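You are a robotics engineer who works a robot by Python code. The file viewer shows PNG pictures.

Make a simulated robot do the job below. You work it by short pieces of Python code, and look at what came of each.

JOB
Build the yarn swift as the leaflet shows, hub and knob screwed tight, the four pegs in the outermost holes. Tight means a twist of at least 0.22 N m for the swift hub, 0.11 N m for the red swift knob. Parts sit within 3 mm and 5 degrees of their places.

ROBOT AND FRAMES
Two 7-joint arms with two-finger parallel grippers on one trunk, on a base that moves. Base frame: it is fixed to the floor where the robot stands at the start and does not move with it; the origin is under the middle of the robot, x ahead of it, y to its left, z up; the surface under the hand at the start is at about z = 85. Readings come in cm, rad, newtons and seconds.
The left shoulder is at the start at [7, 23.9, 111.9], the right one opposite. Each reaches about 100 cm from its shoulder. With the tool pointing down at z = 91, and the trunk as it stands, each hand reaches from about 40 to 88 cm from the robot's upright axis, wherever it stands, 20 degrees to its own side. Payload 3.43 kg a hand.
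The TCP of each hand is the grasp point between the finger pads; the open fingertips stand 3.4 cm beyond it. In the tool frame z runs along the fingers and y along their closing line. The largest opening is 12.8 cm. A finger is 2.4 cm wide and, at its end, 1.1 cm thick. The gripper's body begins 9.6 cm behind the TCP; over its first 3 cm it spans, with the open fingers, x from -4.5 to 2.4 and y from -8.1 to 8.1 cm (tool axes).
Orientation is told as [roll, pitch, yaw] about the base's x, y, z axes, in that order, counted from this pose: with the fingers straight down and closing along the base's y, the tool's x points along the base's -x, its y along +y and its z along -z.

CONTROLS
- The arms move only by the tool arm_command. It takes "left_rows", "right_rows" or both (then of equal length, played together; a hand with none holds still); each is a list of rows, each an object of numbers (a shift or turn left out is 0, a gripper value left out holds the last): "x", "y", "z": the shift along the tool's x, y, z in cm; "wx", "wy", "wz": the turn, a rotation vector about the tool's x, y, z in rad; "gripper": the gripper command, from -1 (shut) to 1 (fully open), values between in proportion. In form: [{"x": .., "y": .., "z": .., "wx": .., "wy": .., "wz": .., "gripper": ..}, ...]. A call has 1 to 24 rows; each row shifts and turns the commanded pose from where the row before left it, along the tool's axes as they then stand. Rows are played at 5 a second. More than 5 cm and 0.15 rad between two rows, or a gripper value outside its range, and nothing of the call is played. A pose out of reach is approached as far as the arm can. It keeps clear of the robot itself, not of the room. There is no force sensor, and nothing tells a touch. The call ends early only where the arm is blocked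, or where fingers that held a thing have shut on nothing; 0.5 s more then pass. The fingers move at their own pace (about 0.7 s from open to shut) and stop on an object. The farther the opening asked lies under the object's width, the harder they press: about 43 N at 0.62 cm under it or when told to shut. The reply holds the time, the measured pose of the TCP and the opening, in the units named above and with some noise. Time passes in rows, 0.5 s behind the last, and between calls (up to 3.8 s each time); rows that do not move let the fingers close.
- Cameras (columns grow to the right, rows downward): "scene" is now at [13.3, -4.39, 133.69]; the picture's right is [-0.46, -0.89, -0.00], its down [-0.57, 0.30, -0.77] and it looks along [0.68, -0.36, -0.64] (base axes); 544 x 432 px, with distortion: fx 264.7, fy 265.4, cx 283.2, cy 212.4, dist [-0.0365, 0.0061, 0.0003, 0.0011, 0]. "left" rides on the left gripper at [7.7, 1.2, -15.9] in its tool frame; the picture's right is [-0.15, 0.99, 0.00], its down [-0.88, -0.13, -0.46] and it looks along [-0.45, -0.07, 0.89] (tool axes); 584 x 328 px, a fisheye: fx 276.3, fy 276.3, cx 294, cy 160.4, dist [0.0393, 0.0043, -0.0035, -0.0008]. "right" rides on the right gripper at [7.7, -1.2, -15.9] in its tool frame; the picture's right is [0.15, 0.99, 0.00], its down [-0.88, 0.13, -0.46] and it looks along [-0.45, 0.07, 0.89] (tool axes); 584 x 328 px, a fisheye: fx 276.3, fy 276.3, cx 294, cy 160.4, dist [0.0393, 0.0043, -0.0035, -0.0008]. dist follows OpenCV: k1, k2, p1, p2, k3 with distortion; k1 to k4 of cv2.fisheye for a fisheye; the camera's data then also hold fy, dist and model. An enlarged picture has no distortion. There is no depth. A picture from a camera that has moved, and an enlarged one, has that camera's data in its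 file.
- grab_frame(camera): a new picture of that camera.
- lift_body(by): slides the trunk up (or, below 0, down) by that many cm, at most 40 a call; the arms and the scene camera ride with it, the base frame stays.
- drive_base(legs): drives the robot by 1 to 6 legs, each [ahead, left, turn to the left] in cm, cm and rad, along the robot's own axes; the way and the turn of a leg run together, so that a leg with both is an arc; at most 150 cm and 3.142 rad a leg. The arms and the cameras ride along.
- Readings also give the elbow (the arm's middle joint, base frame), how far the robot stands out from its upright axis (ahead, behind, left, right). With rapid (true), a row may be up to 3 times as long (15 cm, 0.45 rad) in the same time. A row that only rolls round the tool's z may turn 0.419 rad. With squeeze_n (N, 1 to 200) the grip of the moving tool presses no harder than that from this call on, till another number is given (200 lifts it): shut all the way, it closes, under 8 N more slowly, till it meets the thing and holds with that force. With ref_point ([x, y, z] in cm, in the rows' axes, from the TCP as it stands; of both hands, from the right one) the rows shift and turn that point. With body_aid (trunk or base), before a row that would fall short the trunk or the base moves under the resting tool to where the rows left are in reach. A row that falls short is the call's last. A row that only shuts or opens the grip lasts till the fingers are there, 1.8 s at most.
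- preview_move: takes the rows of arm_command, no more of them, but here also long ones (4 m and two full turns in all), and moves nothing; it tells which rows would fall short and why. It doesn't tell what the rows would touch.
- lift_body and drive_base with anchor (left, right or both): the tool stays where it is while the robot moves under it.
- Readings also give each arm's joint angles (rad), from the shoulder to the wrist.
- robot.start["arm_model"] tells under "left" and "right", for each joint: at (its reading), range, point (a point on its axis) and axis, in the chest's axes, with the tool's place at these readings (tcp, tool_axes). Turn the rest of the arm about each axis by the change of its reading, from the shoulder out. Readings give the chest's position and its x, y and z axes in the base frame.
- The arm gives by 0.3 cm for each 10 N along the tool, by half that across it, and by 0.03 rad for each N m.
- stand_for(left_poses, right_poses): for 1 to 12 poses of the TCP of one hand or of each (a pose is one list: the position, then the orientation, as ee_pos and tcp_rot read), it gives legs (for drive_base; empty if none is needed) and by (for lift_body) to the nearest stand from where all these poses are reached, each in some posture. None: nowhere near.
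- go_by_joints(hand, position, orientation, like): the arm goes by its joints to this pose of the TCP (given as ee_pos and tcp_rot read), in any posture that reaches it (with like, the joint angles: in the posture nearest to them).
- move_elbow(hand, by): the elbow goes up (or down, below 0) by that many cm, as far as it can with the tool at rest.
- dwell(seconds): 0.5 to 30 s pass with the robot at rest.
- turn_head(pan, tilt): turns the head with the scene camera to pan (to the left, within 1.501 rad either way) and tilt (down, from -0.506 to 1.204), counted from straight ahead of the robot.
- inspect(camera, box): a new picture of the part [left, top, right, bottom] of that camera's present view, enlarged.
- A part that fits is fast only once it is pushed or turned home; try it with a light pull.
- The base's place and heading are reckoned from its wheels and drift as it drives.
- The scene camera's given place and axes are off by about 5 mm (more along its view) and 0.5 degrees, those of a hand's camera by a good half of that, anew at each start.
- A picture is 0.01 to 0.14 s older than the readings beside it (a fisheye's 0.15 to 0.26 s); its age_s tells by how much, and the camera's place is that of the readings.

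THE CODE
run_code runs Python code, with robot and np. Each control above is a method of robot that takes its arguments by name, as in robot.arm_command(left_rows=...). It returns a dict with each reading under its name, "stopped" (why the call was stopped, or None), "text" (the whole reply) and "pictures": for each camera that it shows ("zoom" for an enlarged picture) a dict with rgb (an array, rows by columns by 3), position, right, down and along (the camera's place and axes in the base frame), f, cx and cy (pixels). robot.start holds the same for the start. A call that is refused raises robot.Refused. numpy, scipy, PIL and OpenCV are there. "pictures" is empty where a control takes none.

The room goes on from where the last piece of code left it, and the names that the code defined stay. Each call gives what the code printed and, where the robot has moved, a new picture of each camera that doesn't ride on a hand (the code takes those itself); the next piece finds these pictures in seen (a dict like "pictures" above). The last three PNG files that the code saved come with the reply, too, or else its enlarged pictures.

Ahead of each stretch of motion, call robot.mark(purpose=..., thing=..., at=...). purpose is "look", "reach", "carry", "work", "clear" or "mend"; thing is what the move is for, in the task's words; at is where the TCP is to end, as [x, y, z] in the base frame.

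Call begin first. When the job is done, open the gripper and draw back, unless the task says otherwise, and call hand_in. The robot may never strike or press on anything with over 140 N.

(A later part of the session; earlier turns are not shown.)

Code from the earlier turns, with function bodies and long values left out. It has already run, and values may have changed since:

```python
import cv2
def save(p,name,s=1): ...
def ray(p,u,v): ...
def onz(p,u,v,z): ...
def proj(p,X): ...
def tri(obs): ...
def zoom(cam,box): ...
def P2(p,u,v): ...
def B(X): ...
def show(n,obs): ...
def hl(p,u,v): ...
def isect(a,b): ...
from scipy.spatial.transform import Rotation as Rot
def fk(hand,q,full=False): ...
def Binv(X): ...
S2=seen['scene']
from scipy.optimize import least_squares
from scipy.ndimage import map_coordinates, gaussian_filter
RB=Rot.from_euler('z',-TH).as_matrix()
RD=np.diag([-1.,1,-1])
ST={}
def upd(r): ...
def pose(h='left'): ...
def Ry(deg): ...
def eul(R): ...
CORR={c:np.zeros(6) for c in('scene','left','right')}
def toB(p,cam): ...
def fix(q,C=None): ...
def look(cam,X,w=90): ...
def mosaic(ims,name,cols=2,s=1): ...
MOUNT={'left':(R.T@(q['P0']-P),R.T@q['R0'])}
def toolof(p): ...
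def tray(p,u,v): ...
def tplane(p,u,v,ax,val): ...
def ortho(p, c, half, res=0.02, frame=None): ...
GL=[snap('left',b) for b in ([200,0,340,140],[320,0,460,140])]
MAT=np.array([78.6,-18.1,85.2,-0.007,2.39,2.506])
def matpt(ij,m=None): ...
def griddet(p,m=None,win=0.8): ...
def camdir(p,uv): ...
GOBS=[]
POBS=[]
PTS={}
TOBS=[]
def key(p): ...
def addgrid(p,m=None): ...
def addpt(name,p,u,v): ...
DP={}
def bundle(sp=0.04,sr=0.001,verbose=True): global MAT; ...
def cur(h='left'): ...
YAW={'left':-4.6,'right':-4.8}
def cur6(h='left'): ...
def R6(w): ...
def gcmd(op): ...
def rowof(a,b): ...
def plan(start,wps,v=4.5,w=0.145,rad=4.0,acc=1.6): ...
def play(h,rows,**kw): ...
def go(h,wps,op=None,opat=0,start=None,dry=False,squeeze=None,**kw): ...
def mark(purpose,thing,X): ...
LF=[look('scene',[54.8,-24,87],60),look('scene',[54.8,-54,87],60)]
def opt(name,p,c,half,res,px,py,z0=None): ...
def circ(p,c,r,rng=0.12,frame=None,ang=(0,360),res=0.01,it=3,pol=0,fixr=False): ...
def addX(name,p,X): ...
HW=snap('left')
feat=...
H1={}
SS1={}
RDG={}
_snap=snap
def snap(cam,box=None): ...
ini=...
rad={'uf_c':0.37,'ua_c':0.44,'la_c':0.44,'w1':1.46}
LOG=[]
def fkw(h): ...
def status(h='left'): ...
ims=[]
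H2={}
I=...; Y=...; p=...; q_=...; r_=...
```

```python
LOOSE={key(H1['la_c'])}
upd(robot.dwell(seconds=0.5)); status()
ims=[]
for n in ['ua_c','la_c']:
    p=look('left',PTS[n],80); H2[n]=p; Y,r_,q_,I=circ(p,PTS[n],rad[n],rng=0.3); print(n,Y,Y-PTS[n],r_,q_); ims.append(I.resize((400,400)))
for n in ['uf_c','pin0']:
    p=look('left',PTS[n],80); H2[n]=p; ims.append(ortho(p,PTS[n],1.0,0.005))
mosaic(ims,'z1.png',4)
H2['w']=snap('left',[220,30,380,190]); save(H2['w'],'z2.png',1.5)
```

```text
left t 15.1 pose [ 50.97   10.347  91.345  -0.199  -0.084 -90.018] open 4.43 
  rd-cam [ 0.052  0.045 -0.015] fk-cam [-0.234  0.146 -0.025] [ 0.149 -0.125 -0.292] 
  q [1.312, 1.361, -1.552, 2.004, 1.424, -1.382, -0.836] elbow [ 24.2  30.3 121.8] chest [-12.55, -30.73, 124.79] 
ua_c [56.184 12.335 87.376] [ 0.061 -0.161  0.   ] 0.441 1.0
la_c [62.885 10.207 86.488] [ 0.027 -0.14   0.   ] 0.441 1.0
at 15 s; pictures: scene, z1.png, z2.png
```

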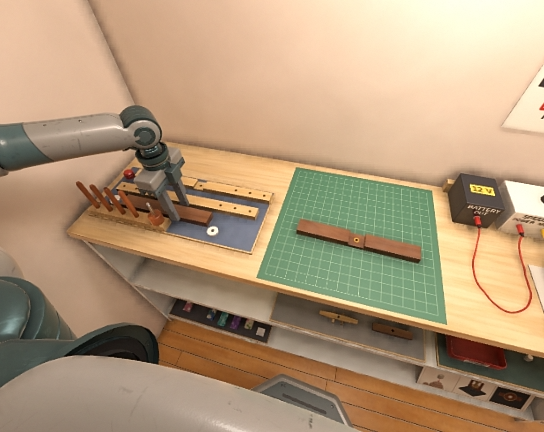

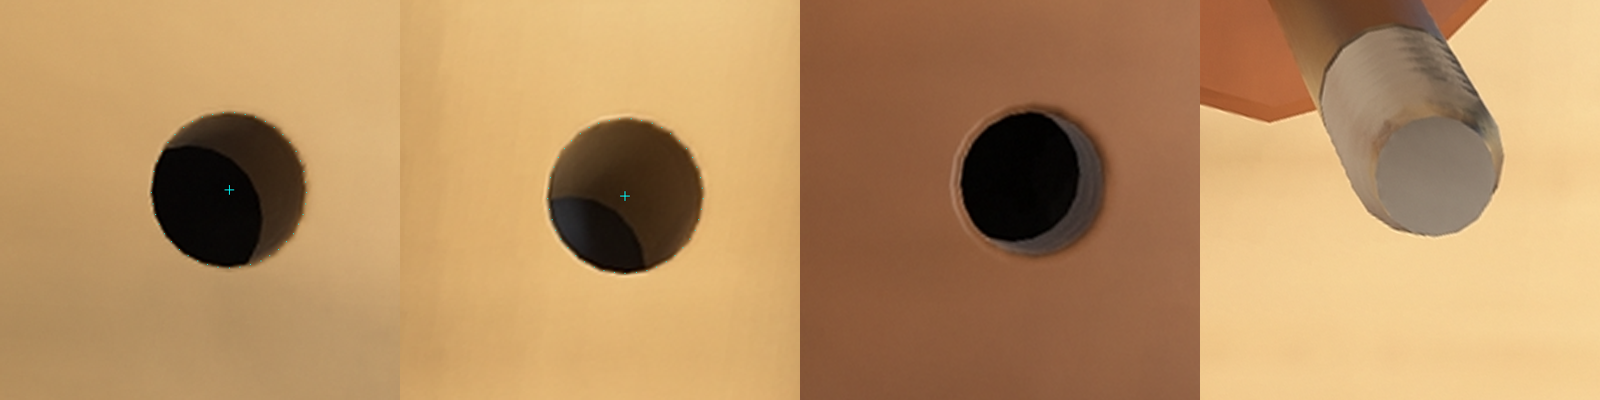

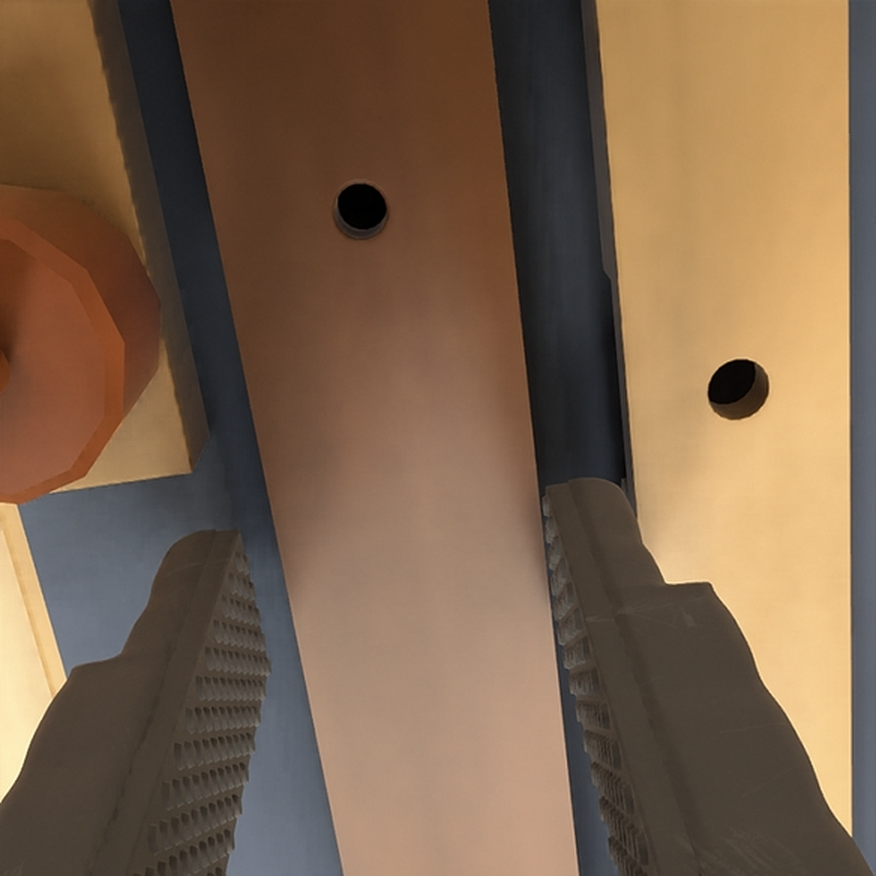

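```python
import inspect as _i
def bundle(sp=0.05,sr=0.001,verbose=True,only=None):
    global MAT
    keys=sorted({key(o[0]) for o in GOBS}|{key(o[1]) for o in POBS}); names=sorted({o[0] for o in POBS}); cams=['scene','left','right']
    x0=np.concatenate([MAT]+[CORR[c] for c in cams]+[DP.get(k,np.zeros(6)) for k in keys]+[PTS[n] for n in names])
    Pin=np.array([PTS[n] for n in names]).reshape(-1,3)
    for o in GOBS: o[0]['key']=key(o[0])
    for o in POBS: o[1]['key']=key(o[1])
    def un(x): return x[:6],{c:x[6+6*i:12+6*i] for i,c in enumerate(cams)},{k:x[24+6*i:30+6*i] for i,k in enumerate(keys)},x[24+6*len(keys):].reshape(-1,3)
    def res(x,rep=False):
        m,C,D,X=un(x); out=[]; cache={}
        def cp(p):
            k=p['key']
            if k not in cache:
                c=C[p['cam']]+D[k]; cache[k]=(p['P0']+p['R0']@c[:3],p['R0']@cv2.Rodrigues(c[3:].copy())[0])
            return cache[k]
        def e(P,R,Y,d):
            v=(np.atleast_2d(Y)-P)@R; return v/np.linalg.norm(v,axis=1)[:,None]-d
        for p,ij,d in GOBS:
            r=e(*cp(p),matpt(ij,m),d); out.append(r.ravel()/0.0006)
            if rep and np.sqrt((r**2).sum(1).mean())>0.0006: print('grid',p['cam'],len(ij),round(np.sqrt((r**2).sum(1).mean())*1000,2),end='; ')
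        for n,p,d in POBS:
            r=e(*cp(p),X[names.index(n)],d); out.append(r.ravel()/0.0008)
            if rep and np.linalg.norm(r)>0.0015: print('PT',n,p['cam'],round(np.linalg.norm(r)*1000,2),end='; ')
        for c,Y,d in TOBS:
            t,M=MOUNT[c]; r=e(t+M@C[c][:3],M@cv2.Rodrigues(C[c][3:].copy())[0],Y,d); out.append(r.ravel()/0.004)
            if rep: print(' T',round(np.linalg.norm(r)*1000,1),end='')
        for c in cams: out.append(C[c]/(np.array([.5,.5,.8,.009,.009,.009])*(1 if c=='scene' else .55)))
        for k in keys: out.append(D[k]/np.array([sp]*3+[sr]*3)/(10 if k in LOOSE else 1))
        out.append((X-Pin).ravel()/3); out.append([(m[2]-85.2)/0.5])
        return np.concatenate(out)
    s=least_squares(res,x0,x_scale='jac',loss='soft_l1',f_scale=2.0,max_nfev=15); m,C,D,X=un(s.x)
    MAT=m.copy(); CORR.update({c:C[c].copy() for c in cams}); DP.update({k:D[k].copy() for k in keys}); PTS.update({n:X[i].copy() for i,n in enumerate(names)})
    sd=np.sqrt(np.diag(np.linalg.pinv(s.jac.T@s.jac))); sm,sC,_,sX=un(sd)
    if verbose:
        res(s.x,True); print('\nMAT',MAT,sm)
        for c in cams: print(c,C[c][:3],np.degrees(C[c][3:]),'sd',sC[c][:3])
        for i,n in enumerate(names):
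            if only is None or n in only: print(n,X[i],sX[i])
for n in ['ua_c','la_c']:
    Y,r_,q_,I=circ(H2[n],PTS[n],rad[n],rng=0.3); addX(n,H2[n],Y)
opt('uf_c',H2['uf_c'],PTS['uf_c'],1.0,0.005,232,183); opt('pin0',H2['pin0'],PTS['pin0'],1.0,0.005,236,176)
bundle()
CMD={'left':np.array([51.05,10.33,91.28,-0.233,-0.071,-90.115])}
def go(h,wps,op=None,opat=0,dry=False,squeeze=None,settle=2,pre=[],post=[],**kw):
    rows,Q=plan(CMD[h],wps,**kw)
    if op is not None: rows[min(opat,len(rows)-1)]['gripper']=gcmd(op)
    if dry: print(len(rows),robot.preview_move(**{h+'_rows':rows[:24]})['text']); return Q
    rows=list(pre)+rows+list(post); extra=0
    if len(rows)<=24<len(rows)+settle: extra=1
    else: rows+=[{'x':0.0}]*settle
    r=play(h,rows,**({'squeeze_n':squeeze} if squeeze else {}))
    if extra and not r['stopped']: upd(robot.dwell(seconds=0.5))
    if not r['stopped']: YAW[h]=wps[-1][5]; CMD[h]=np.array(wps[-1],float)
    c=status(h); print(' ',len(rows),'rows; meas-cmd',c-CMD[h])
    if r['stopped']: CMD[h]=c; raise RuntimeError('stopped')
    return c
def grip(h,op,squeeze=None,n=1):
    play(h,[{'gripper':gcmd(op)}]+[{'x':0.0}]*n,**({'squeeze_n':squeeze} if squeeze else {})); return status(h)
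c=cur6(); da=(PTS['uf_c'][0]-0.02-0.06)-c[0]; print(da)
t=CMD['left']+[0.15,0,0,0,0,0]; t[2]=89.5; t[3:]=[0,0,-90.2]
go('left',[CMD['left']+[0.15,0,-0.3,0,0,0],t],v=1.0,rad=0.2,post=[{'gripper':-1}],squeeze=45)
p=look('left',PTS['uf_c'],80); G1=p
mosaic([snap('left',[220,30,380,190]),look('scene',[51,10,88],60)],'z1.png')
```

```text
T 1.0 T 1.0 T 1.3 T 1.9
MAT [ 78.984 -17.993  84.659  -0.005   2.417   2.535] [0.167 0.069 0.217 0.003 0.008 0.008]
scene [-0.782  0.342  0.327] [-0.055 -0.382  0.73 ] sd [0.223 0.117 0.149]
left [0.018 0.234 0.06 ] [-0.05  -0.105 -0.189] sd [0.059 0.061 0.129]
right [-0.  0.  0.] [-0.  0. -0.] sd [0.275 0.275 0.44 ]
insert [ 55.216 -38.69   85.626] [0.098 0.09  0.234]
la_c [62.828 10.249 86.532] [0.096 0.073 0.172]
lf_fr [ 56.561 -54.751  86.613] [0.112 0.102 0.234]
pin0 [46.437 14.846 95.03 ] [0.089 0.083 0.15 ]
rack [48.119 12.388 87.631] [0.082 0.084 0.171]
rackb [48.13  12.429 85.637] [0.085 0.085 0.177]
ua_c [56.137 12.386 87.444] [0.075 0.073 0.174]
uf_c [51.148 15.599 87.63 ] [0.076 0.077 0.178]
w1 [47.964 -0.572 86.36 ] [0.088 0.107 0.171]
0.09862612290339001
left t 16.9 pose [ 51.264  10.423  89.672  -0.147   0.01  -89.961] open 3.9 
  rd-cam [-0.052 -0.069 -0.112] fk-cam [-0.331  0.096 -0.093] [ 0.168 -0.184 -0.155] 
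  q [1.281, 1.349, -1.562, 1.986, 1.4, -1.347, -0.833] elbow [ 24.7  30.3 121.5] chest [-12.54, -30.73, 124.79] 
  6 rows; meas-cmd [ 0.064  0.093  0.172 -0.147  0.01   0.239]
at 17 s; pictures: scene, z1.png
```

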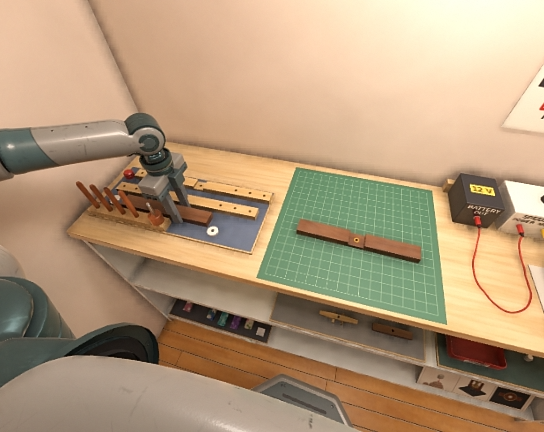

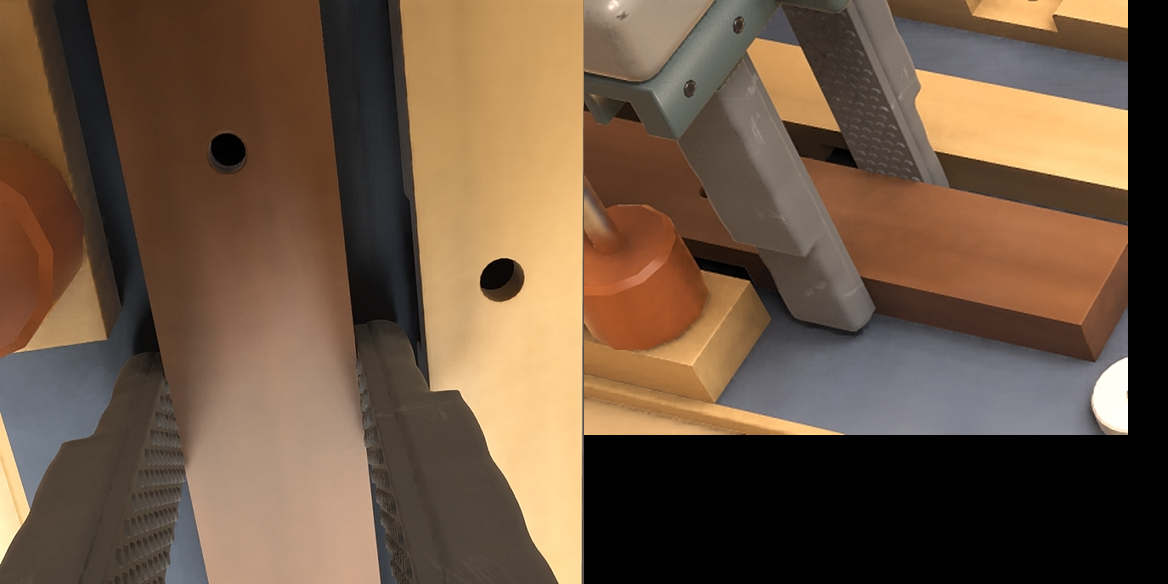

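```python
def viard(p,rd=None):
    q=dict(p); P,R=rd if rd is not None else RDG[key(p)][0]; t,M=MOUNT[p['cam']]; q['Pc'],q['Rc']=p['P0'],p['R0']; q['P0']=P+R@t; q['R0']=R@M; return fix(q)
H3={}
for n in ['ua_c','la_c']:
    H3[n]=look('left',PTS[n],80)
    for p in (H2[n],H3[n]):
        print(n,'cam',circ(fix(p),PTS[n],rad[n],rng=0.3)[:3],'rd',circ(viard(p),PTS[n],rad[n],rng=0.3)[:3])
for l in LOG: print(l[1],l[2],l[3],l[4],l[5])
```

```text
ua_c cam (array([56.152, 12.367, 87.444]), np.float64(0.44), 1.0) rd (array([56.209, 12.393, 87.444]), np.float64(0.439), 1.0)
ua_c cam (array([56.29 , 12.476, 87.444]), np.float64(0.441), 1.0) rd (array([56.225, 12.41 , 87.444]), np.float64(0.438), 1.0)
la_c cam (array([62.843, 10.233, 86.532]), np.float64(0.44), 1.0) rd (array([62.881, 10.23 , 86.532]), np.float64(0.44), 1.0)
la_c cam (array([63.014, 10.337, 86.532]), np.float64(0.442), 1.0) rd (array([62.896, 10.242, 86.532]), np.float64(0.439), 1.0)
[ 50.953   9.467  96.216   0.233   0.071 -90.085] [51.078  9.318 96.15 ] [  0.172  -0.057 -90.298] [50.785  9.452 96.196] [  0.43   -0.144 -90.194]
[ 50.954  10.358  91.346  -0.242  -0.077 -90.014] [51.005 10.407 91.32 ] [ -0.229  -0.057 -90.298] [50.736 10.493 91.321] [ -0.05   -0.209 -90.31 ]
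[ 50.97   10.347  91.345  -0.199  -0.084 -90.018] [51.022 10.392 91.33 ] [ -0.229  -0.057 -90.298] [50.736 10.493 91.321] [ -0.05   -0.209 -90.31 ]
[ 51.264  10.423  89.672  -0.147   0.01  -89.961] [51.212 10.354 89.56 ] [ -0.172  -0.057 -90.298] [50.933 10.519 89.579] [  0.021  -0.173 -90.116]
at 17 s; pictures: 133_zoom.png, 135_zoom.png
```

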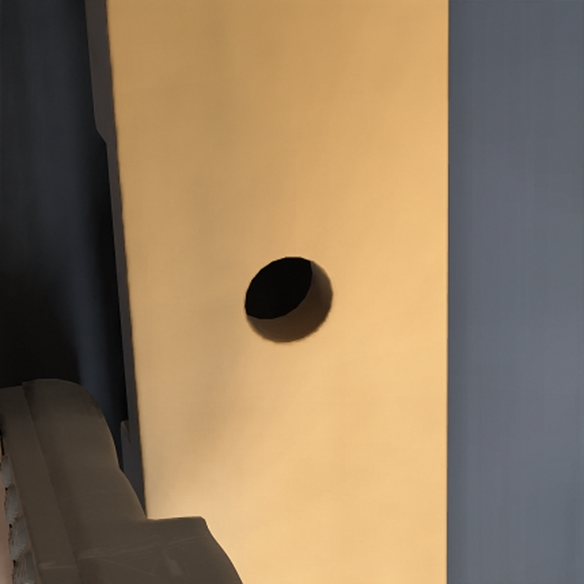

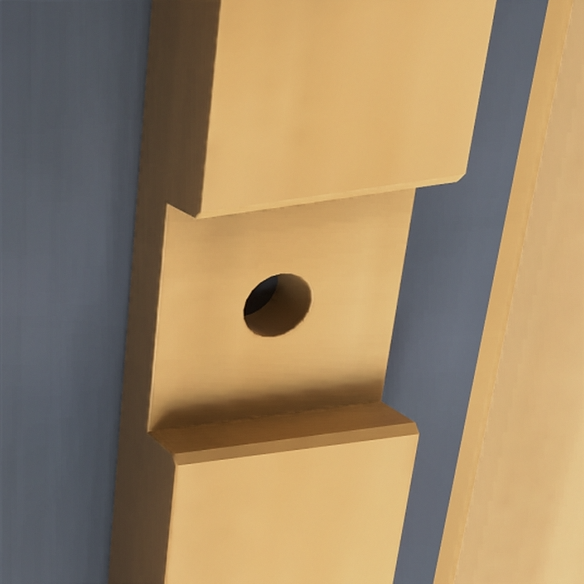

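```python
def setrd(p,rd):
    if 'Pc' in p: return p
    P,R=rd; t,M=MOUNT[p['cam']]; p['Pc'],p['Rc']=p['P0'],p['R0']; p['P0']=P+R@t; p['R0']=R@M; return fix(p)
rd0=(RB@np.array([44.63,-69.9,119.82]),RB@Rot.from_euler('xyz',[0.004,0.003,-0.485]).as_matrix()@RD)
for p in GL: setrd(p,rd0)
for p in list(H1.values())+list(H2.values())+list(H3.values())+[G1]:
    if 'Pc' not in p: setrd(p,RDG[key(p)][0])
LOOSE={key(H1['la_c'])}
def snap(cam,box=None):
    p=_snap(cam,box)
    if cam!='scene': setrd(p,pose(cam))
    return p
def cur(h='left'): return pose(h)
WIDE={c:_snap(c) for c in ('scene','left','right')}
def look(cam,X,w=90):
    f=dict(WIDE[cam])
    if cam!='scene': setrd(f,pose(cam))
    else: fix(f)
    u,v=proj(f,X)[0]; H,W=f['rgb'].shape[:2]; h=w*0.8 if cam=='scene' else w
    u=np.clip(u,w/2,W-w/2); v=np.clip(v,h/2,H-h/2)
    return snap(cam,[u-w/2,v-h/2,u+w/2,v+h/2])
for n in ['ua_c','la_c']: addX(n,H3[n],circ(H3[n],PTS[n],rad[n],rng=0.3)[0])
bundle(sp=0.04,sr=0.001)
def status(h='left'):
    c=cur6(h); LOG.append((h,c,dict(ST)))
    print(h,'t',ST['time_s'],'pose',c,'open',ST[h+'_opening'],'\n  q',ST[h+'_joint angles'],'elbow',np.round(RB@np.array(ST[h+'_elbow']),1),'chest',ST['chest position'],ST['stopped'] or '')
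    return c
fix(G1); P,R=pose(); zt=(R.T@(PTS['uf_c']-P)); print('hole in tool',zt)
Y,r_,q_,I=circ(G1,zt,0.36,rng=0.1,frame=(P,R),fixr=True,pol=1); print(Y,r_,q_); I.save('z2.png')
C=PTS['insert']; FY=-2.1
tx=C[:2]-(Ry(FY)@Y)[:2]
c0=CMD['left']
wps=[[c0[0]+0.3,c0[1],93.5,0,0,-90.2],[53.5,-2,95,0,0,-88],[tx[0]-1,tx[1]+6,95,0,0,FY-6],[tx[0],tx[1],92.3,0,0,FY]]
Q=go('left',wps,dry=True,rad=[2,5,4]);
for q in Q: print(q,(q[:3]+R6(q)@np.array([5.2+14,-2,4])))
```

```text
T 0.4 T 1.3 T 1.6 T 2.1
MAT [ 78.933 -18.026  84.691  -0.005   2.411   2.529] [0.162 0.063 0.21  0.003 0.008 0.008]
scene [-0.776  0.321  0.467] [-0.06  -0.365  0.752] sd [0.223 0.11  0.14 ]
left [0.043 0.232 0.047] [-0.083 -0.112 -0.313] sd [0.059 0.061 0.129]
right [-0. -0. -0.] [ 0.  0. -0.] sd [0.275 0.275 0.44 ]
insert [ 55.21  -38.666  85.657] [0.094 0.087 0.228]
la_c [62.939 10.227 86.47 ] [0.083 0.062 0.165]
lf_fr [ 56.547 -54.693  86.64 ] [0.109 0.096 0.227]
pin0 [46.522 14.865 94.955] [0.079 0.076 0.148]
rack [48.204 12.391 87.557] [0.07  0.076 0.167]
rackb [48.214 12.432 85.564] [0.073 0.077 0.172]
ua_c [56.25  12.377 87.358] [0.06  0.063 0.17 ]
uf_c [51.251 15.61  87.533] [0.062 0.067 0.175]
w1 [48.027 -0.593 86.324] [0.078 0.104 0.165]
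hole in tool [5.259 0.018 2.022]
[5.232 0.01  2.022] 0.36 0.59
17 every row is in reach
[ 51.2   10.33  89.5    0.     0.   -90.2 ] [49.267 29.537 85.5  ]
[ 51.26   10.33   90.297   0.      0.    -90.2  ] [49.327 29.537 86.297]
[ 51.471  10.106  92.653   0.      0.    -90.16 ] [49.524 29.311 88.653]
[ 52.103   6.611  93.952   0.      0.    -89.536] [49.948 25.794 89.952]
[ 52.819   2.203  94.486   0.      0.    -88.689] [50.38  21.352 90.486]
[ 53.575  -2.214  94.863   0.      0.    -84.742] [49.824 16.722 90.863]
[ 54.318  -6.25   94.997   0.      0.    -76.945] [48.033 12.002 90.997]
[ 54.938  -9.472  95.      0.      0.    -68.658] [46.087  7.683 91.   ]
[ 55.555 -12.68   95.      0.      0.    -60.355] [44.32   3.017 91.   ]
[ 56.172 -15.888  95.      0.      0.    -52.052] [42.788 -1.977 91.   ]
[ 56.789 -19.095  95.      0.      0.    -43.749] [41.536 -7.263 91.   ]
[ 57.406 -22.303  95.      0.      0.    -35.446] [ 40.605 -12.798  91.   ]
[ 58.023 -25.511  95.      0.      0.    -27.143] [ 40.025 -18.531  91.   ]
[ 58.64  -28.718  95.      0.      0.    -18.84 ] [ 39.823 -24.411  91.   ]
[ 59.308 -32.273  94.729   0.      0.    -10.597] [ 40.068 -30.708  90.729]
[ 59.958 -35.986  93.597   0.      0.     -4.982] [ 40.657 -36.311  89.597]
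[ 60.318 -38.147  92.624   0.      0.     -2.82 ] [ 41.043 -39.2    88.624]
[ 60.438 -38.868  92.3     0.      0.     -2.1  ] [ 41.178 -40.163  88.3  ]
at 17 s; pictures: scene, z2.png
```

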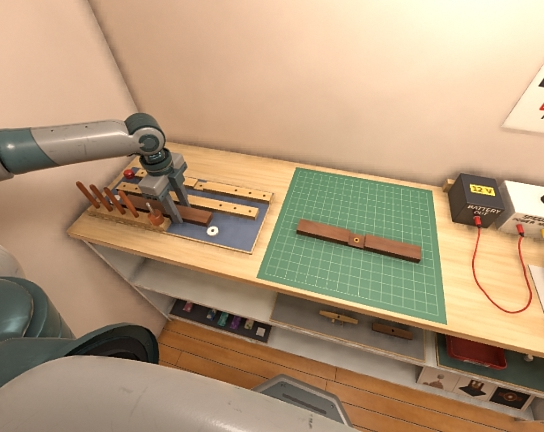

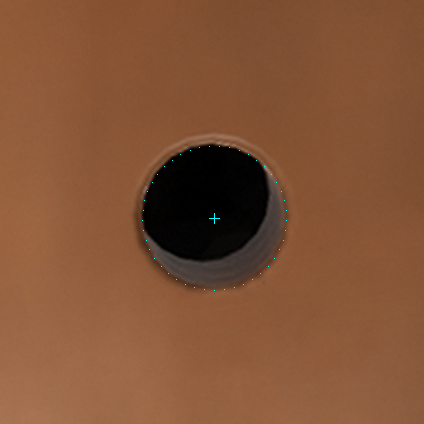

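```python
UFT=Y.copy()
wps=[[c0[0]+0.3,c0[1],94,0,0,-90.2],[54.5,-7,95.5,0,0,-86],[tx[0]-1,tx[1]+5,95,0,0,FY-6],[tx[0],tx[1],92.2,0,0,FY]]
mark('carry','cross foot',[tx[0],tx[1],88.9])
go('left',wps,rad=[2,5,4])
p=snap('left'); save(p,'l.png',2)
P,R=pose(); G2=look('left',P+R@UFT,80); Y,r_,q_,I=circ(G2,UFT,0.36,rng=0.1,frame=(P,R),fixr=True,pol=1); print(Y,r_,q_)
S3=look('scene',[55,-38.7,88],60)
mosaic([I,S3],'z1.png',2,1.5)
print([addgrid(snap('left',b)) for b in ([110,0,240,130],[340,0,470,130])])
```

```text
left t 21.5 pose [ 60.334 -38.785  92.1    -0.115   0.     -2.349] open 3.9 
  q [1.356, 0.248, -1.499, 1.573, 1.36, -1.585, 1.36] elbow [ 50.9  -5.6 116.2] chest [-12.59, -30.85, 124.92] 
  20 rows; meas-cmd [-0.104  0.082 -0.1   -0.115  0.    -0.249]
[ 5.228 -0.004  2.022] 0.36 0.47
[11, 17]
at 22 s; pictures: scene, l.png, z1.png
```

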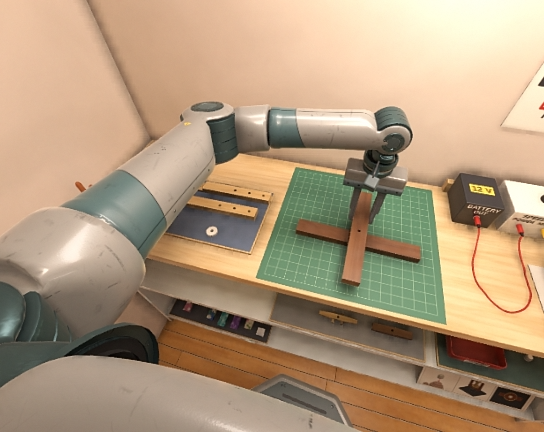

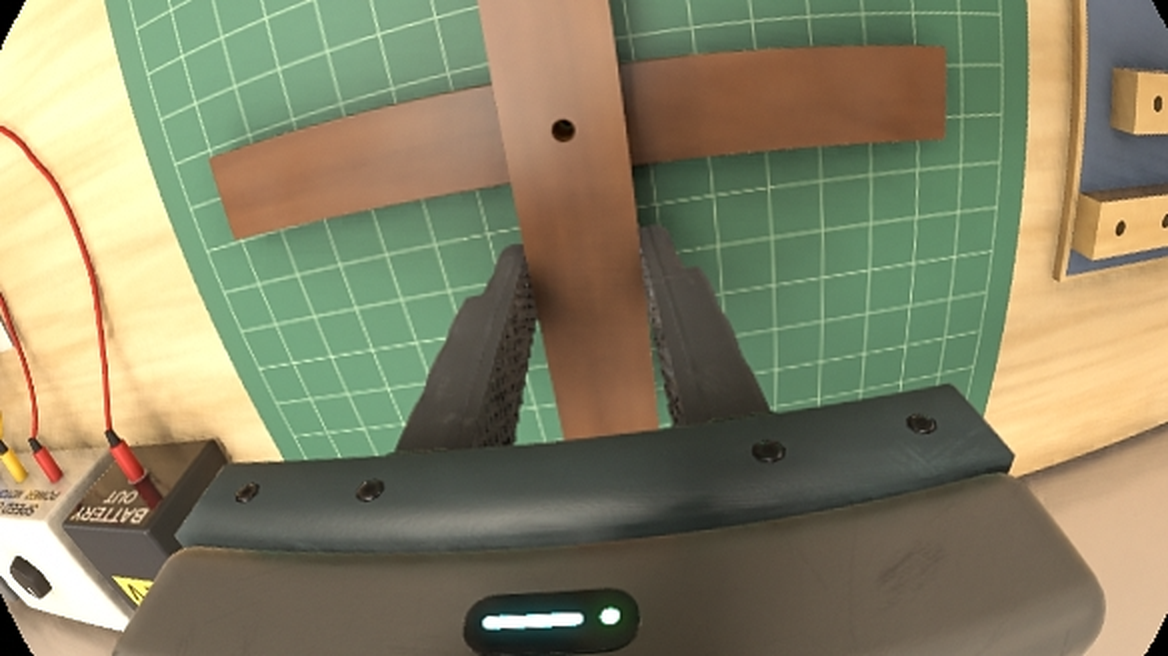

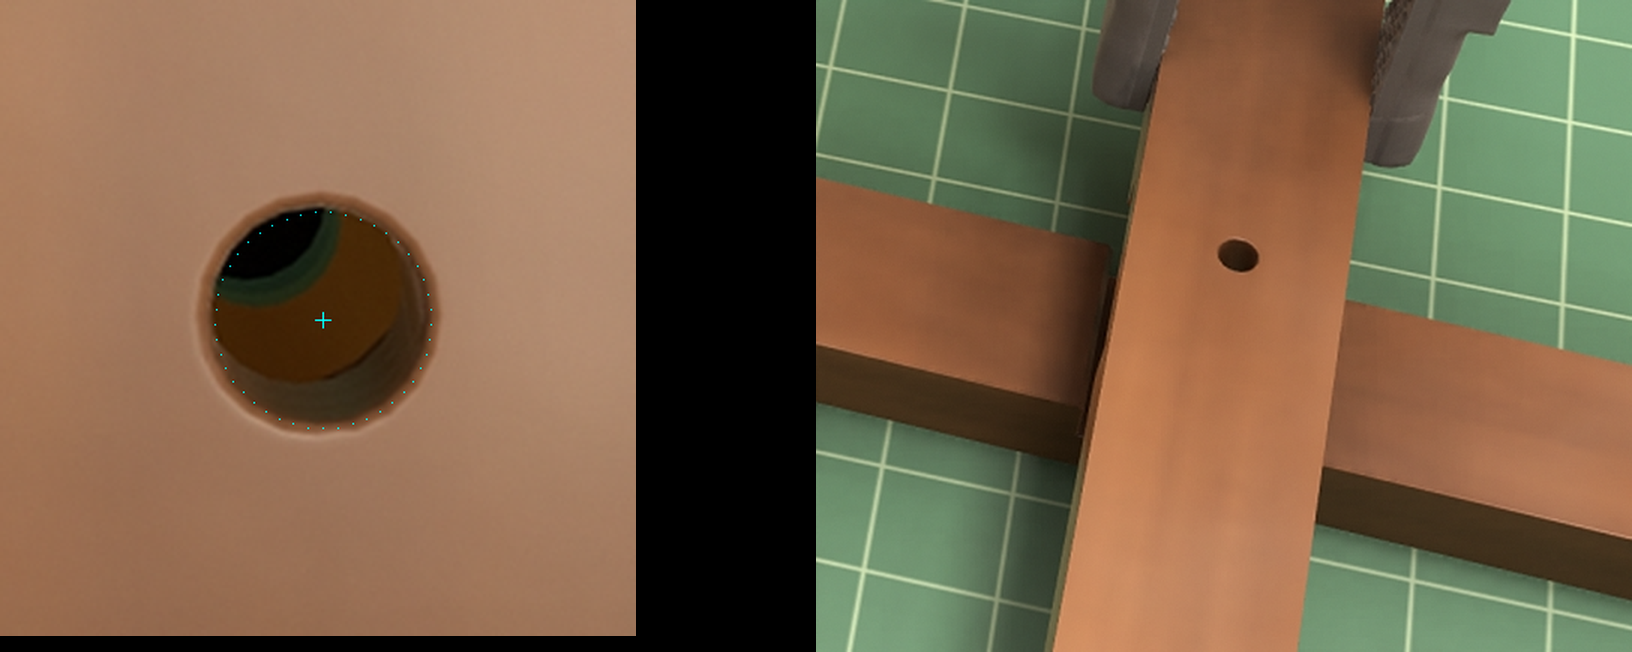

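```python
print([addgrid(snap('left',b)) for b in ([120,100,250,230],[350,80,480,210])])
print([addgrid(snap('scene',b)) for b in ([255,160,375,256],[250,220,370,316],[340,230,460,326])])
bundle(sp=0.04,sr=0.001)
C=PTS['insert']; zt=C[2]+1.0
E1=look('left',[C[0]+.6,C[1]+15,zt],80);E2=look('left',[C[0]-.6,C[1]-15,zt],80)
for g in LF: fix(g)
cA=[C[0]+.6,C[1]+15.5,zt];cB=[C[0]-.6,C[1]-15.5,zt]
mosaic([ortho(E1,cA,2.5,0.01),ortho(E2,cB,2.5,0.01),ortho(LF[0],cA,2.5,0.01),ortho(LF[1],cB,2.5,0.01)],'z1.png')
```

```text
[19, 28]
[61, 34, 35]
grid left 17 0.65;  T 0.2 T 1.2 T 1.7 T 2.4
MAT [ 78.987 -17.972  84.688  -0.005   2.411   2.531] [0.089 0.04  0.14  0.002 0.004 0.004]
scene [-0.827  0.234  0.468] [-0.089 -0.36   0.764] sd [0.147 0.089 0.136]
left [0.008 0.19  0.029] [-0.193 -0.009 -0.303] sd [0.053 0.049 0.128]
right [-0. -0. -0.] [ 0.  0. -0.] sd [0.275 0.275 0.44 ]
insert [ 55.254 -38.627  85.657] [0.076 0.07  0.169]
la_c [62.93  10.252 86.53 ] [0.071 0.058 0.148]
lf_fr [ 56.589 -54.654  86.644] [0.09  0.078 0.172]
pin0 [46.542 14.9   95.009] [0.076 0.067 0.135]
rack [48.22  12.417 87.621] [0.067 0.068 0.15 ]
rackb [48.231 12.453 85.631] [0.071 0.07  0.155]
ua_c [56.245 12.402 87.421] [0.054 0.059 0.151]
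uf_c [51.258 15.628 87.605] [0.061 0.064 0.155]
w1 [48.042 -0.557 86.386] [0.066 0.087 0.152]
at 22 s; pictures: z1.png
```

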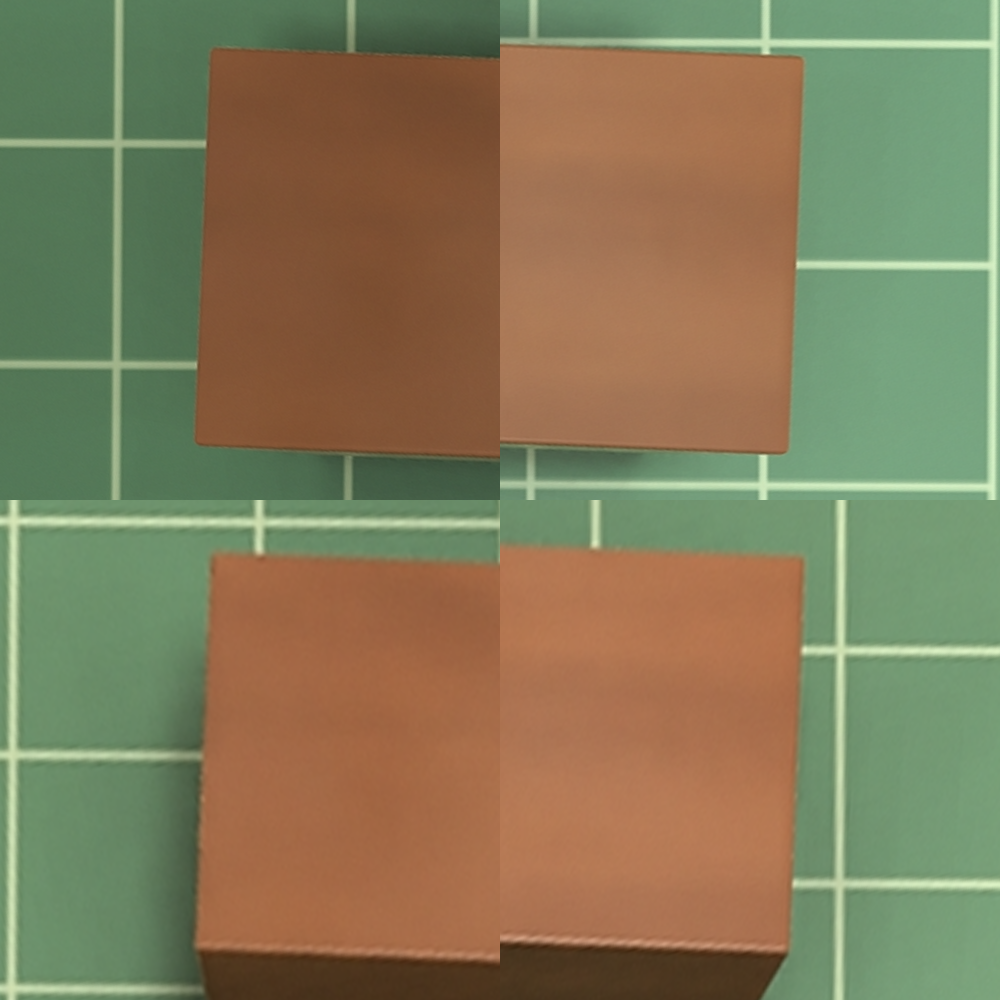

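```python
def edgeline(p,A,Bp,rng=0.25,frame=None,n=40):
    A=np.array(A,float);Bp=np.array(Bp,float); d=(Bp-A)/np.linalg.norm(Bp-A); nn=np.array([-d[1],d[0],0]); s=np.arange(-rng,rng,0.004); t=np.linspace(0,1,n)
    G=(A+(Bp-A)*t[:,None])[:,None]+nn*s[None,:,None]; W=G.reshape(-1,3)
    if frame is not None: W=W@frame[1].T+frame[0]
    uv=proj(p,W).reshape(n,len(s),2); pr=np.stack([map_coordinates(p['rgb'][...,c].astype(float),[uv[...,1],uv[...,0]],order=1) for c in range(3)],-1)
    g=np.linalg.norm(np.gradient(gaussian_filter(pr,(0.5,4,0)),axis=1),axis=2); off=s[g.argmax(1)]
    o=least_squares(lambda x:x[0]*(1-t)+x[1]*t-off,[np.median(off)]*2,loss='cauchy',f_scale=0.01)
    return A+nn*o.x[0],Bp+nn*o.x[1],round(float(np.mean(np.abs(o.fun)<0.015)),2)
P,R=pose(); W=snap('left',[190,0,400,210])
for y in(-2,2): print(edgeline(W,[-5,y,2.0],[9,y,2.0],frame=(P,R)))
fix(G2); Y,r_,q_,I=circ(G2,UFT,0.385,rng=0.06,frame=(P,R),fixr=True); print(Y,r_,q_)
print('hole world',P+R@Y,'insert',PTS['insert'])
Y2,r2,q2,I2=circ(fix(S3),P+R@Y,0.37,rng=0.1,fixr=True); print('scene',Y2,q2)
mosaic([I,I2,ortho(G2,PTS['insert'],1,0.005)],'z1.png',3)
```

```text
(array([-5.   , -1.992,  2.   ]), array([ 9.   , -1.972,  2.   ]), 0.88)
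(array([-5.   ,  1.989,  2.   ]), array([9.   , 2.009, 2.   ]), 0.8)
[ 5.25  -0.003  2.022] 0.385 0.72
hole world [ 55.088 -38.578  90.078] insert [ 55.254 -38.627  85.657]
scene [ 55.038 -38.591  90.078] 0.98
at 22 s; pictures: z1.png
```

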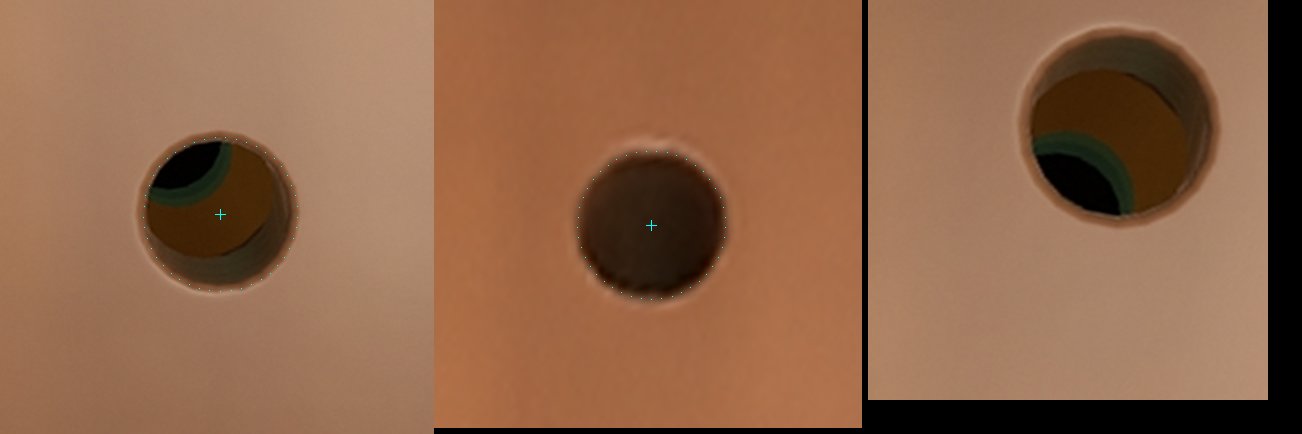

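```python
UFT=np.array([5.27,0.01,2.02]); C=PTS['insert'].copy(); FY=-2.32
def tgt(T,X,yaw,rp=(0,0)):
    w=np.array([0,0,0,rp[0],rp[1],yaw],float); w[:3]=np.array(X,float)-R6(w)@T; return w
def cor(h,w): return np.array(w,float)+CMD[h]-cur6(h)
def held(T,h='left'):
    P,R=pose(h); return P+R@np.array(T,float)
go('left',[cor('left',tgt(UFT,[C[0],C[1],88.85],FY+0.08))],v=1.0)
print(held(UFT)-C)
e=held(UFT)-C
if np.hypot(e[0],e[1])<0.1:
    mark('work','cross foot',tgt(UFT,[C[0],C[1],86.66],FY))
    w=cor('left',tgt(UFT,[C[0],C[1],88.65],FY+0.08))
    go('left',[w,w+[0,0,-2.25,0,0,0]],v=0.5,rad=0)
    print(held(UFT)-C)
S3=look('scene',[55,-38.7,86],50); S4=look('scene',[55,-38.7,86],150)
mosaic([S3,S4,snap('left',[200,0,380,180])],'z1.png',2,1.4)
```

```text
left t 22.4 pose [ 60.496 -38.858  91.13   -0.115   0.     -2.349] open 3.9 
  q [1.342, 0.246, -1.504, 1.562, 1.346, -1.574, 1.351] elbow [ 50.8  -6.1 115.4] chest [-12.59, -30.86, 124.92] 
  4 rows; meas-cmd [-0.128  0.067  0.16  -0.229  0.    -0.358]
[-0.024 -0.009  3.453]
left t 24.1 pose [ 60.503 -38.876  88.76   -0.115   0.     -2.349] open 3.9 
  q [1.307, 0.243, -1.518, 1.539, 1.314, -1.546, 1.337] elbow [ 50.6  -6.3 114. ] chest [-12.55, -30.93, 124.86] 
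  8 rows; meas-cmd [-0.145  0.034  0.5   -0.344  0.    -0.467]
[-0.016 -0.027  1.083]
at 24 s; pictures: scene, z1.png
```

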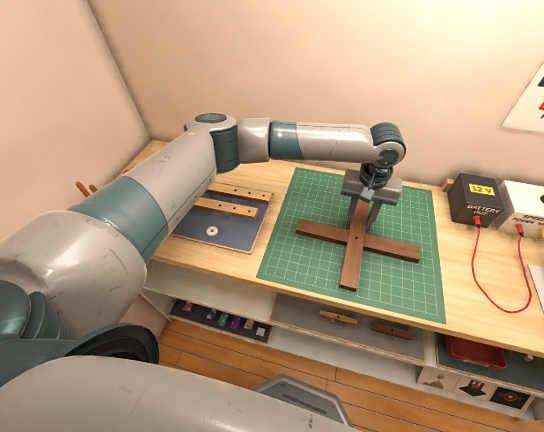

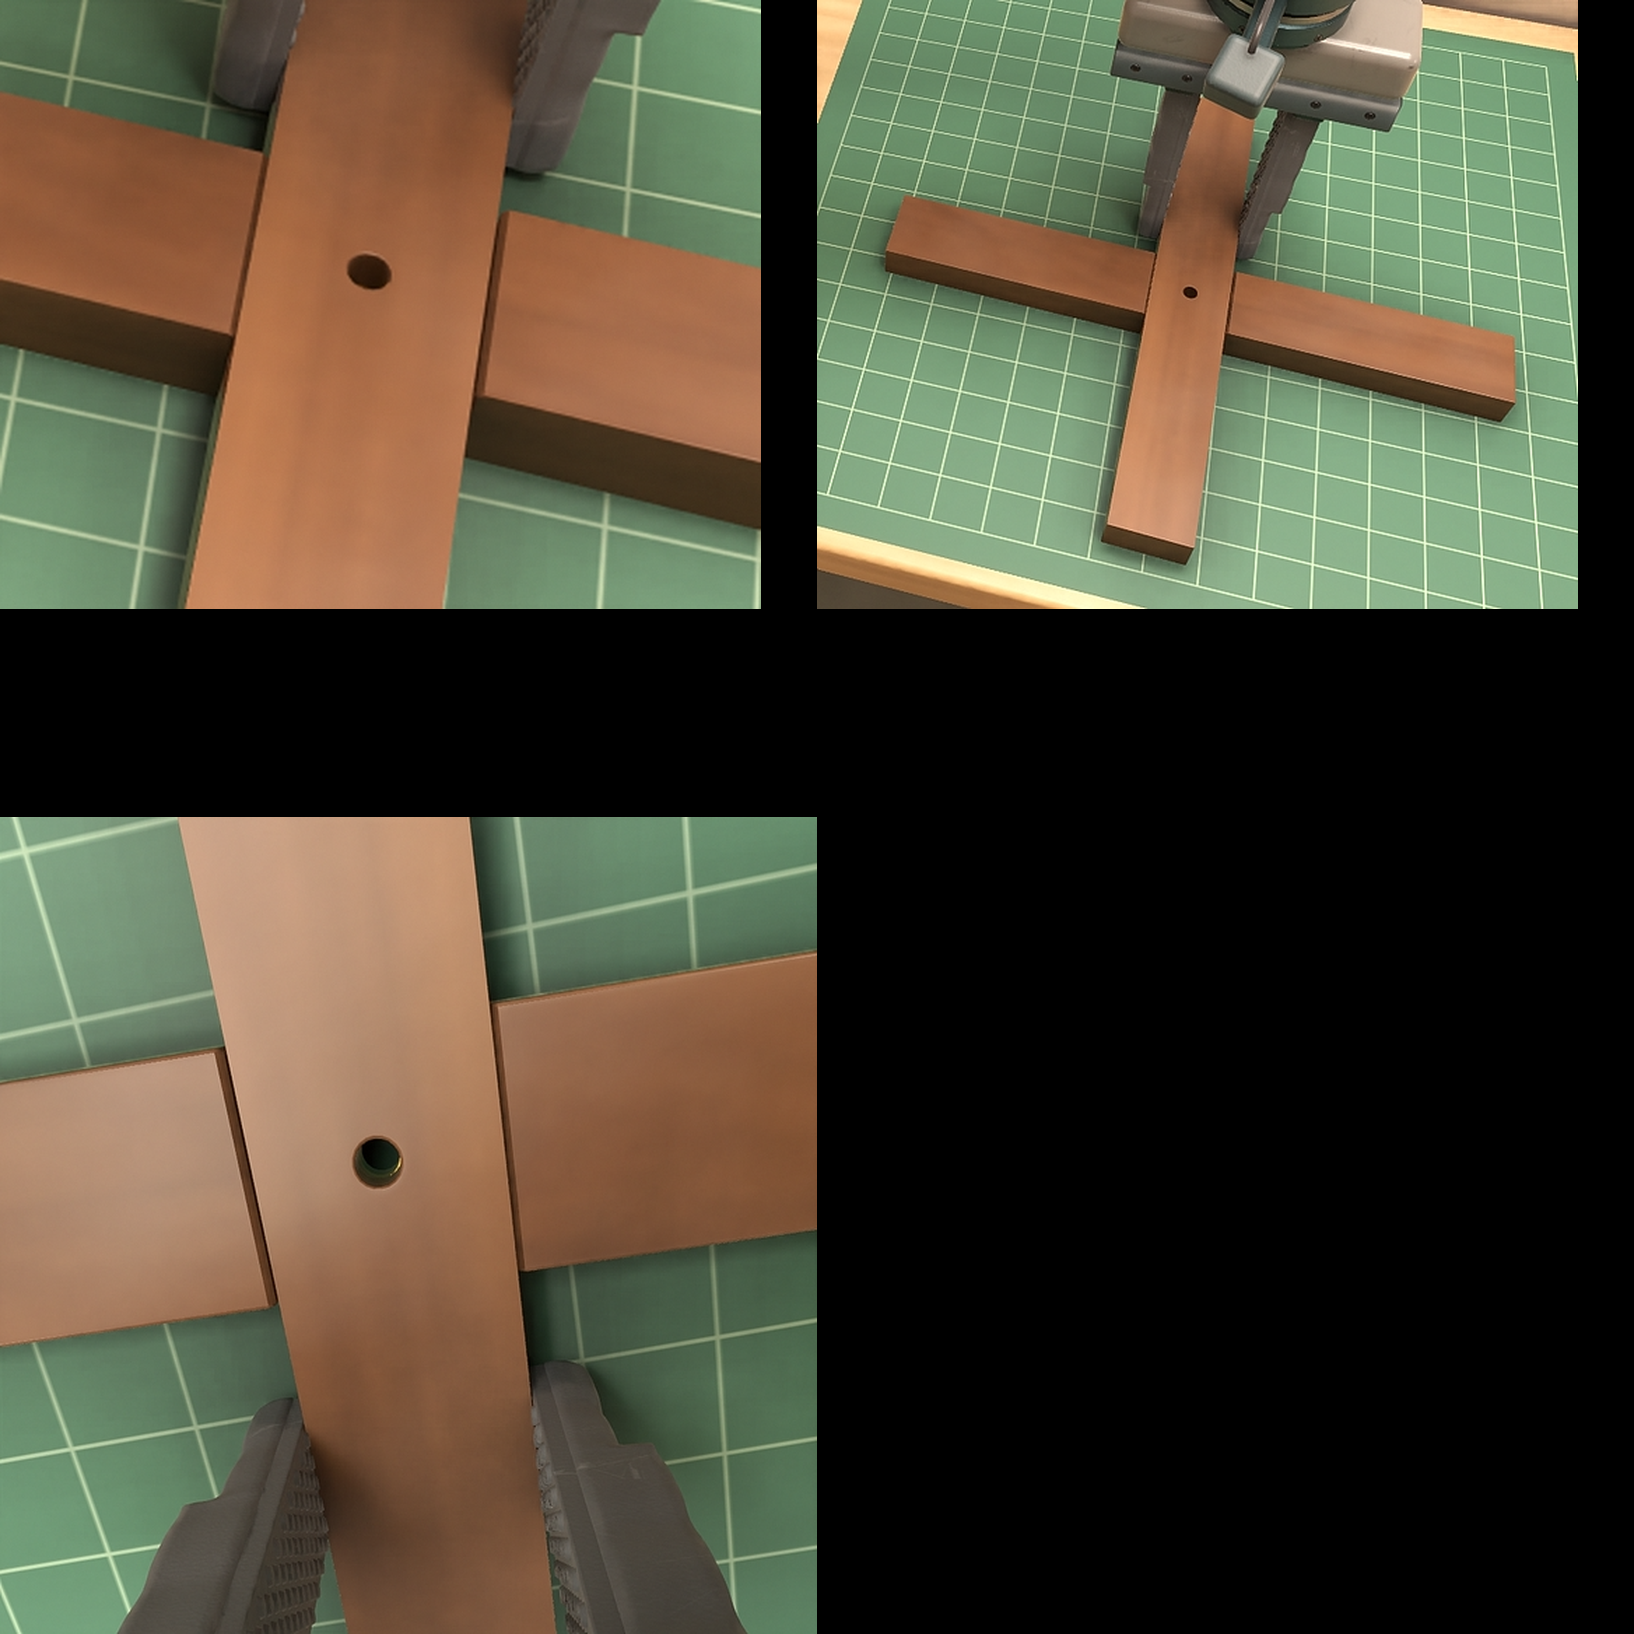

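```python
CMD['right']=cur6('right'); print(CMD['right'])
HB=PTS['pin0'].copy()
mosaic([ortho(fix(H1['hub']),[HB[0],HB[1],90.5],2.5,0.01),ortho(fix(SS1['hub']),[HB[0],HB[1],90.5],2.5,0.01)],'z1.png')
def along(r,ang): return np.array([C[0]+r*np.cos(np.radians(FY+ang)),C[1]+r*np.sin(np.radians(FY+ang))])
RH=np.r_[along(14,-90),88.1,0,55,FY-90]
Q=go('right',[RH+[0,-3,8,0,0,0],RH+[0,-1,3,0,0,0]],dry=True)
SW=snap('scene')
S2b=toB(S2,'scene'); 
print('leaflet TL',tri([(S2b,146,262),(fix(WIDE['left']),0,0)])[0] if False else '', 'BL',onz(S2b,214,353,84.7))
print('battery',tri([(S2b,46,347.5),(SW,459,173.5)]),'plug',tri([(S2b,99,360),(SW,477.5,227)]))
o,d=ray(S2b,146,262); print([o+d*(z-o[2])/d[2] for z in (100,105,110,115)])
```

```text
[ 35.844 -82.187 128.9     0.057   0.115  -4.813]
17 every row is in reach
leaflet TL  BL [ 40.726 -81.963  84.7  ]
battery (array([ 89.712, -70.049,  83.844]), [1.43, 1.43]) plug (array([ 67.319, -70.564,  86.207]), [0.08, 0.08])
[array([ 68.925, -94.042, 100.   ]), array([ 62.771, -88.79 , 105.   ]), array([ 56.618, -83.538, 110.   ]), array([ 50.465, -78.286, 115.   ])]
at 24 s; pictures: scene, z1.png
```

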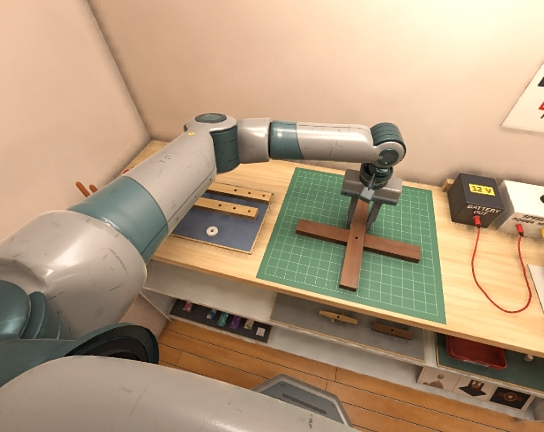

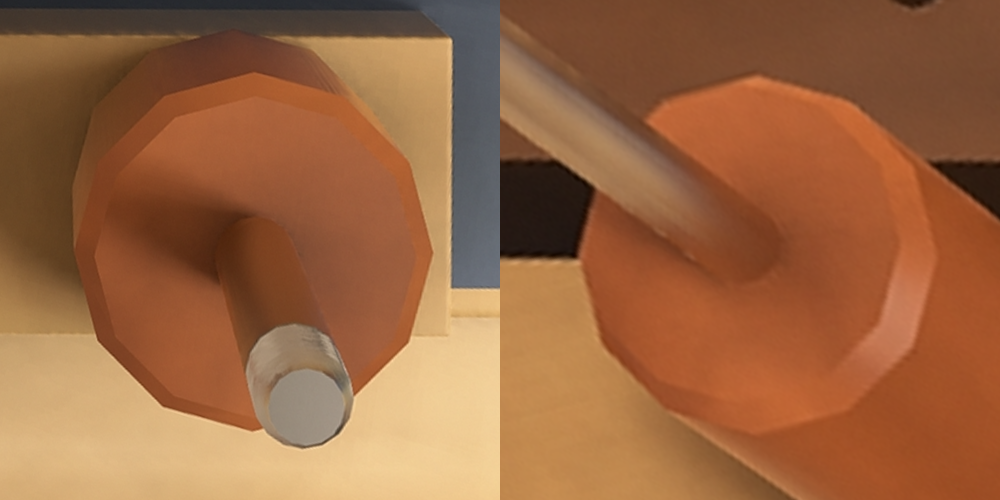

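```python
RW=snap('right'); save(RW,'r.png',2)
print(ST['right_joint angles'],RB@np.array(ST['right_elbow']))
```

```text
[2.592, 1.29, -1.943, 1.99, -1.051, 2.011, -2.375] [ 10.539 -98.487 136.83 ]
at 24 s; pictures: r.png
```

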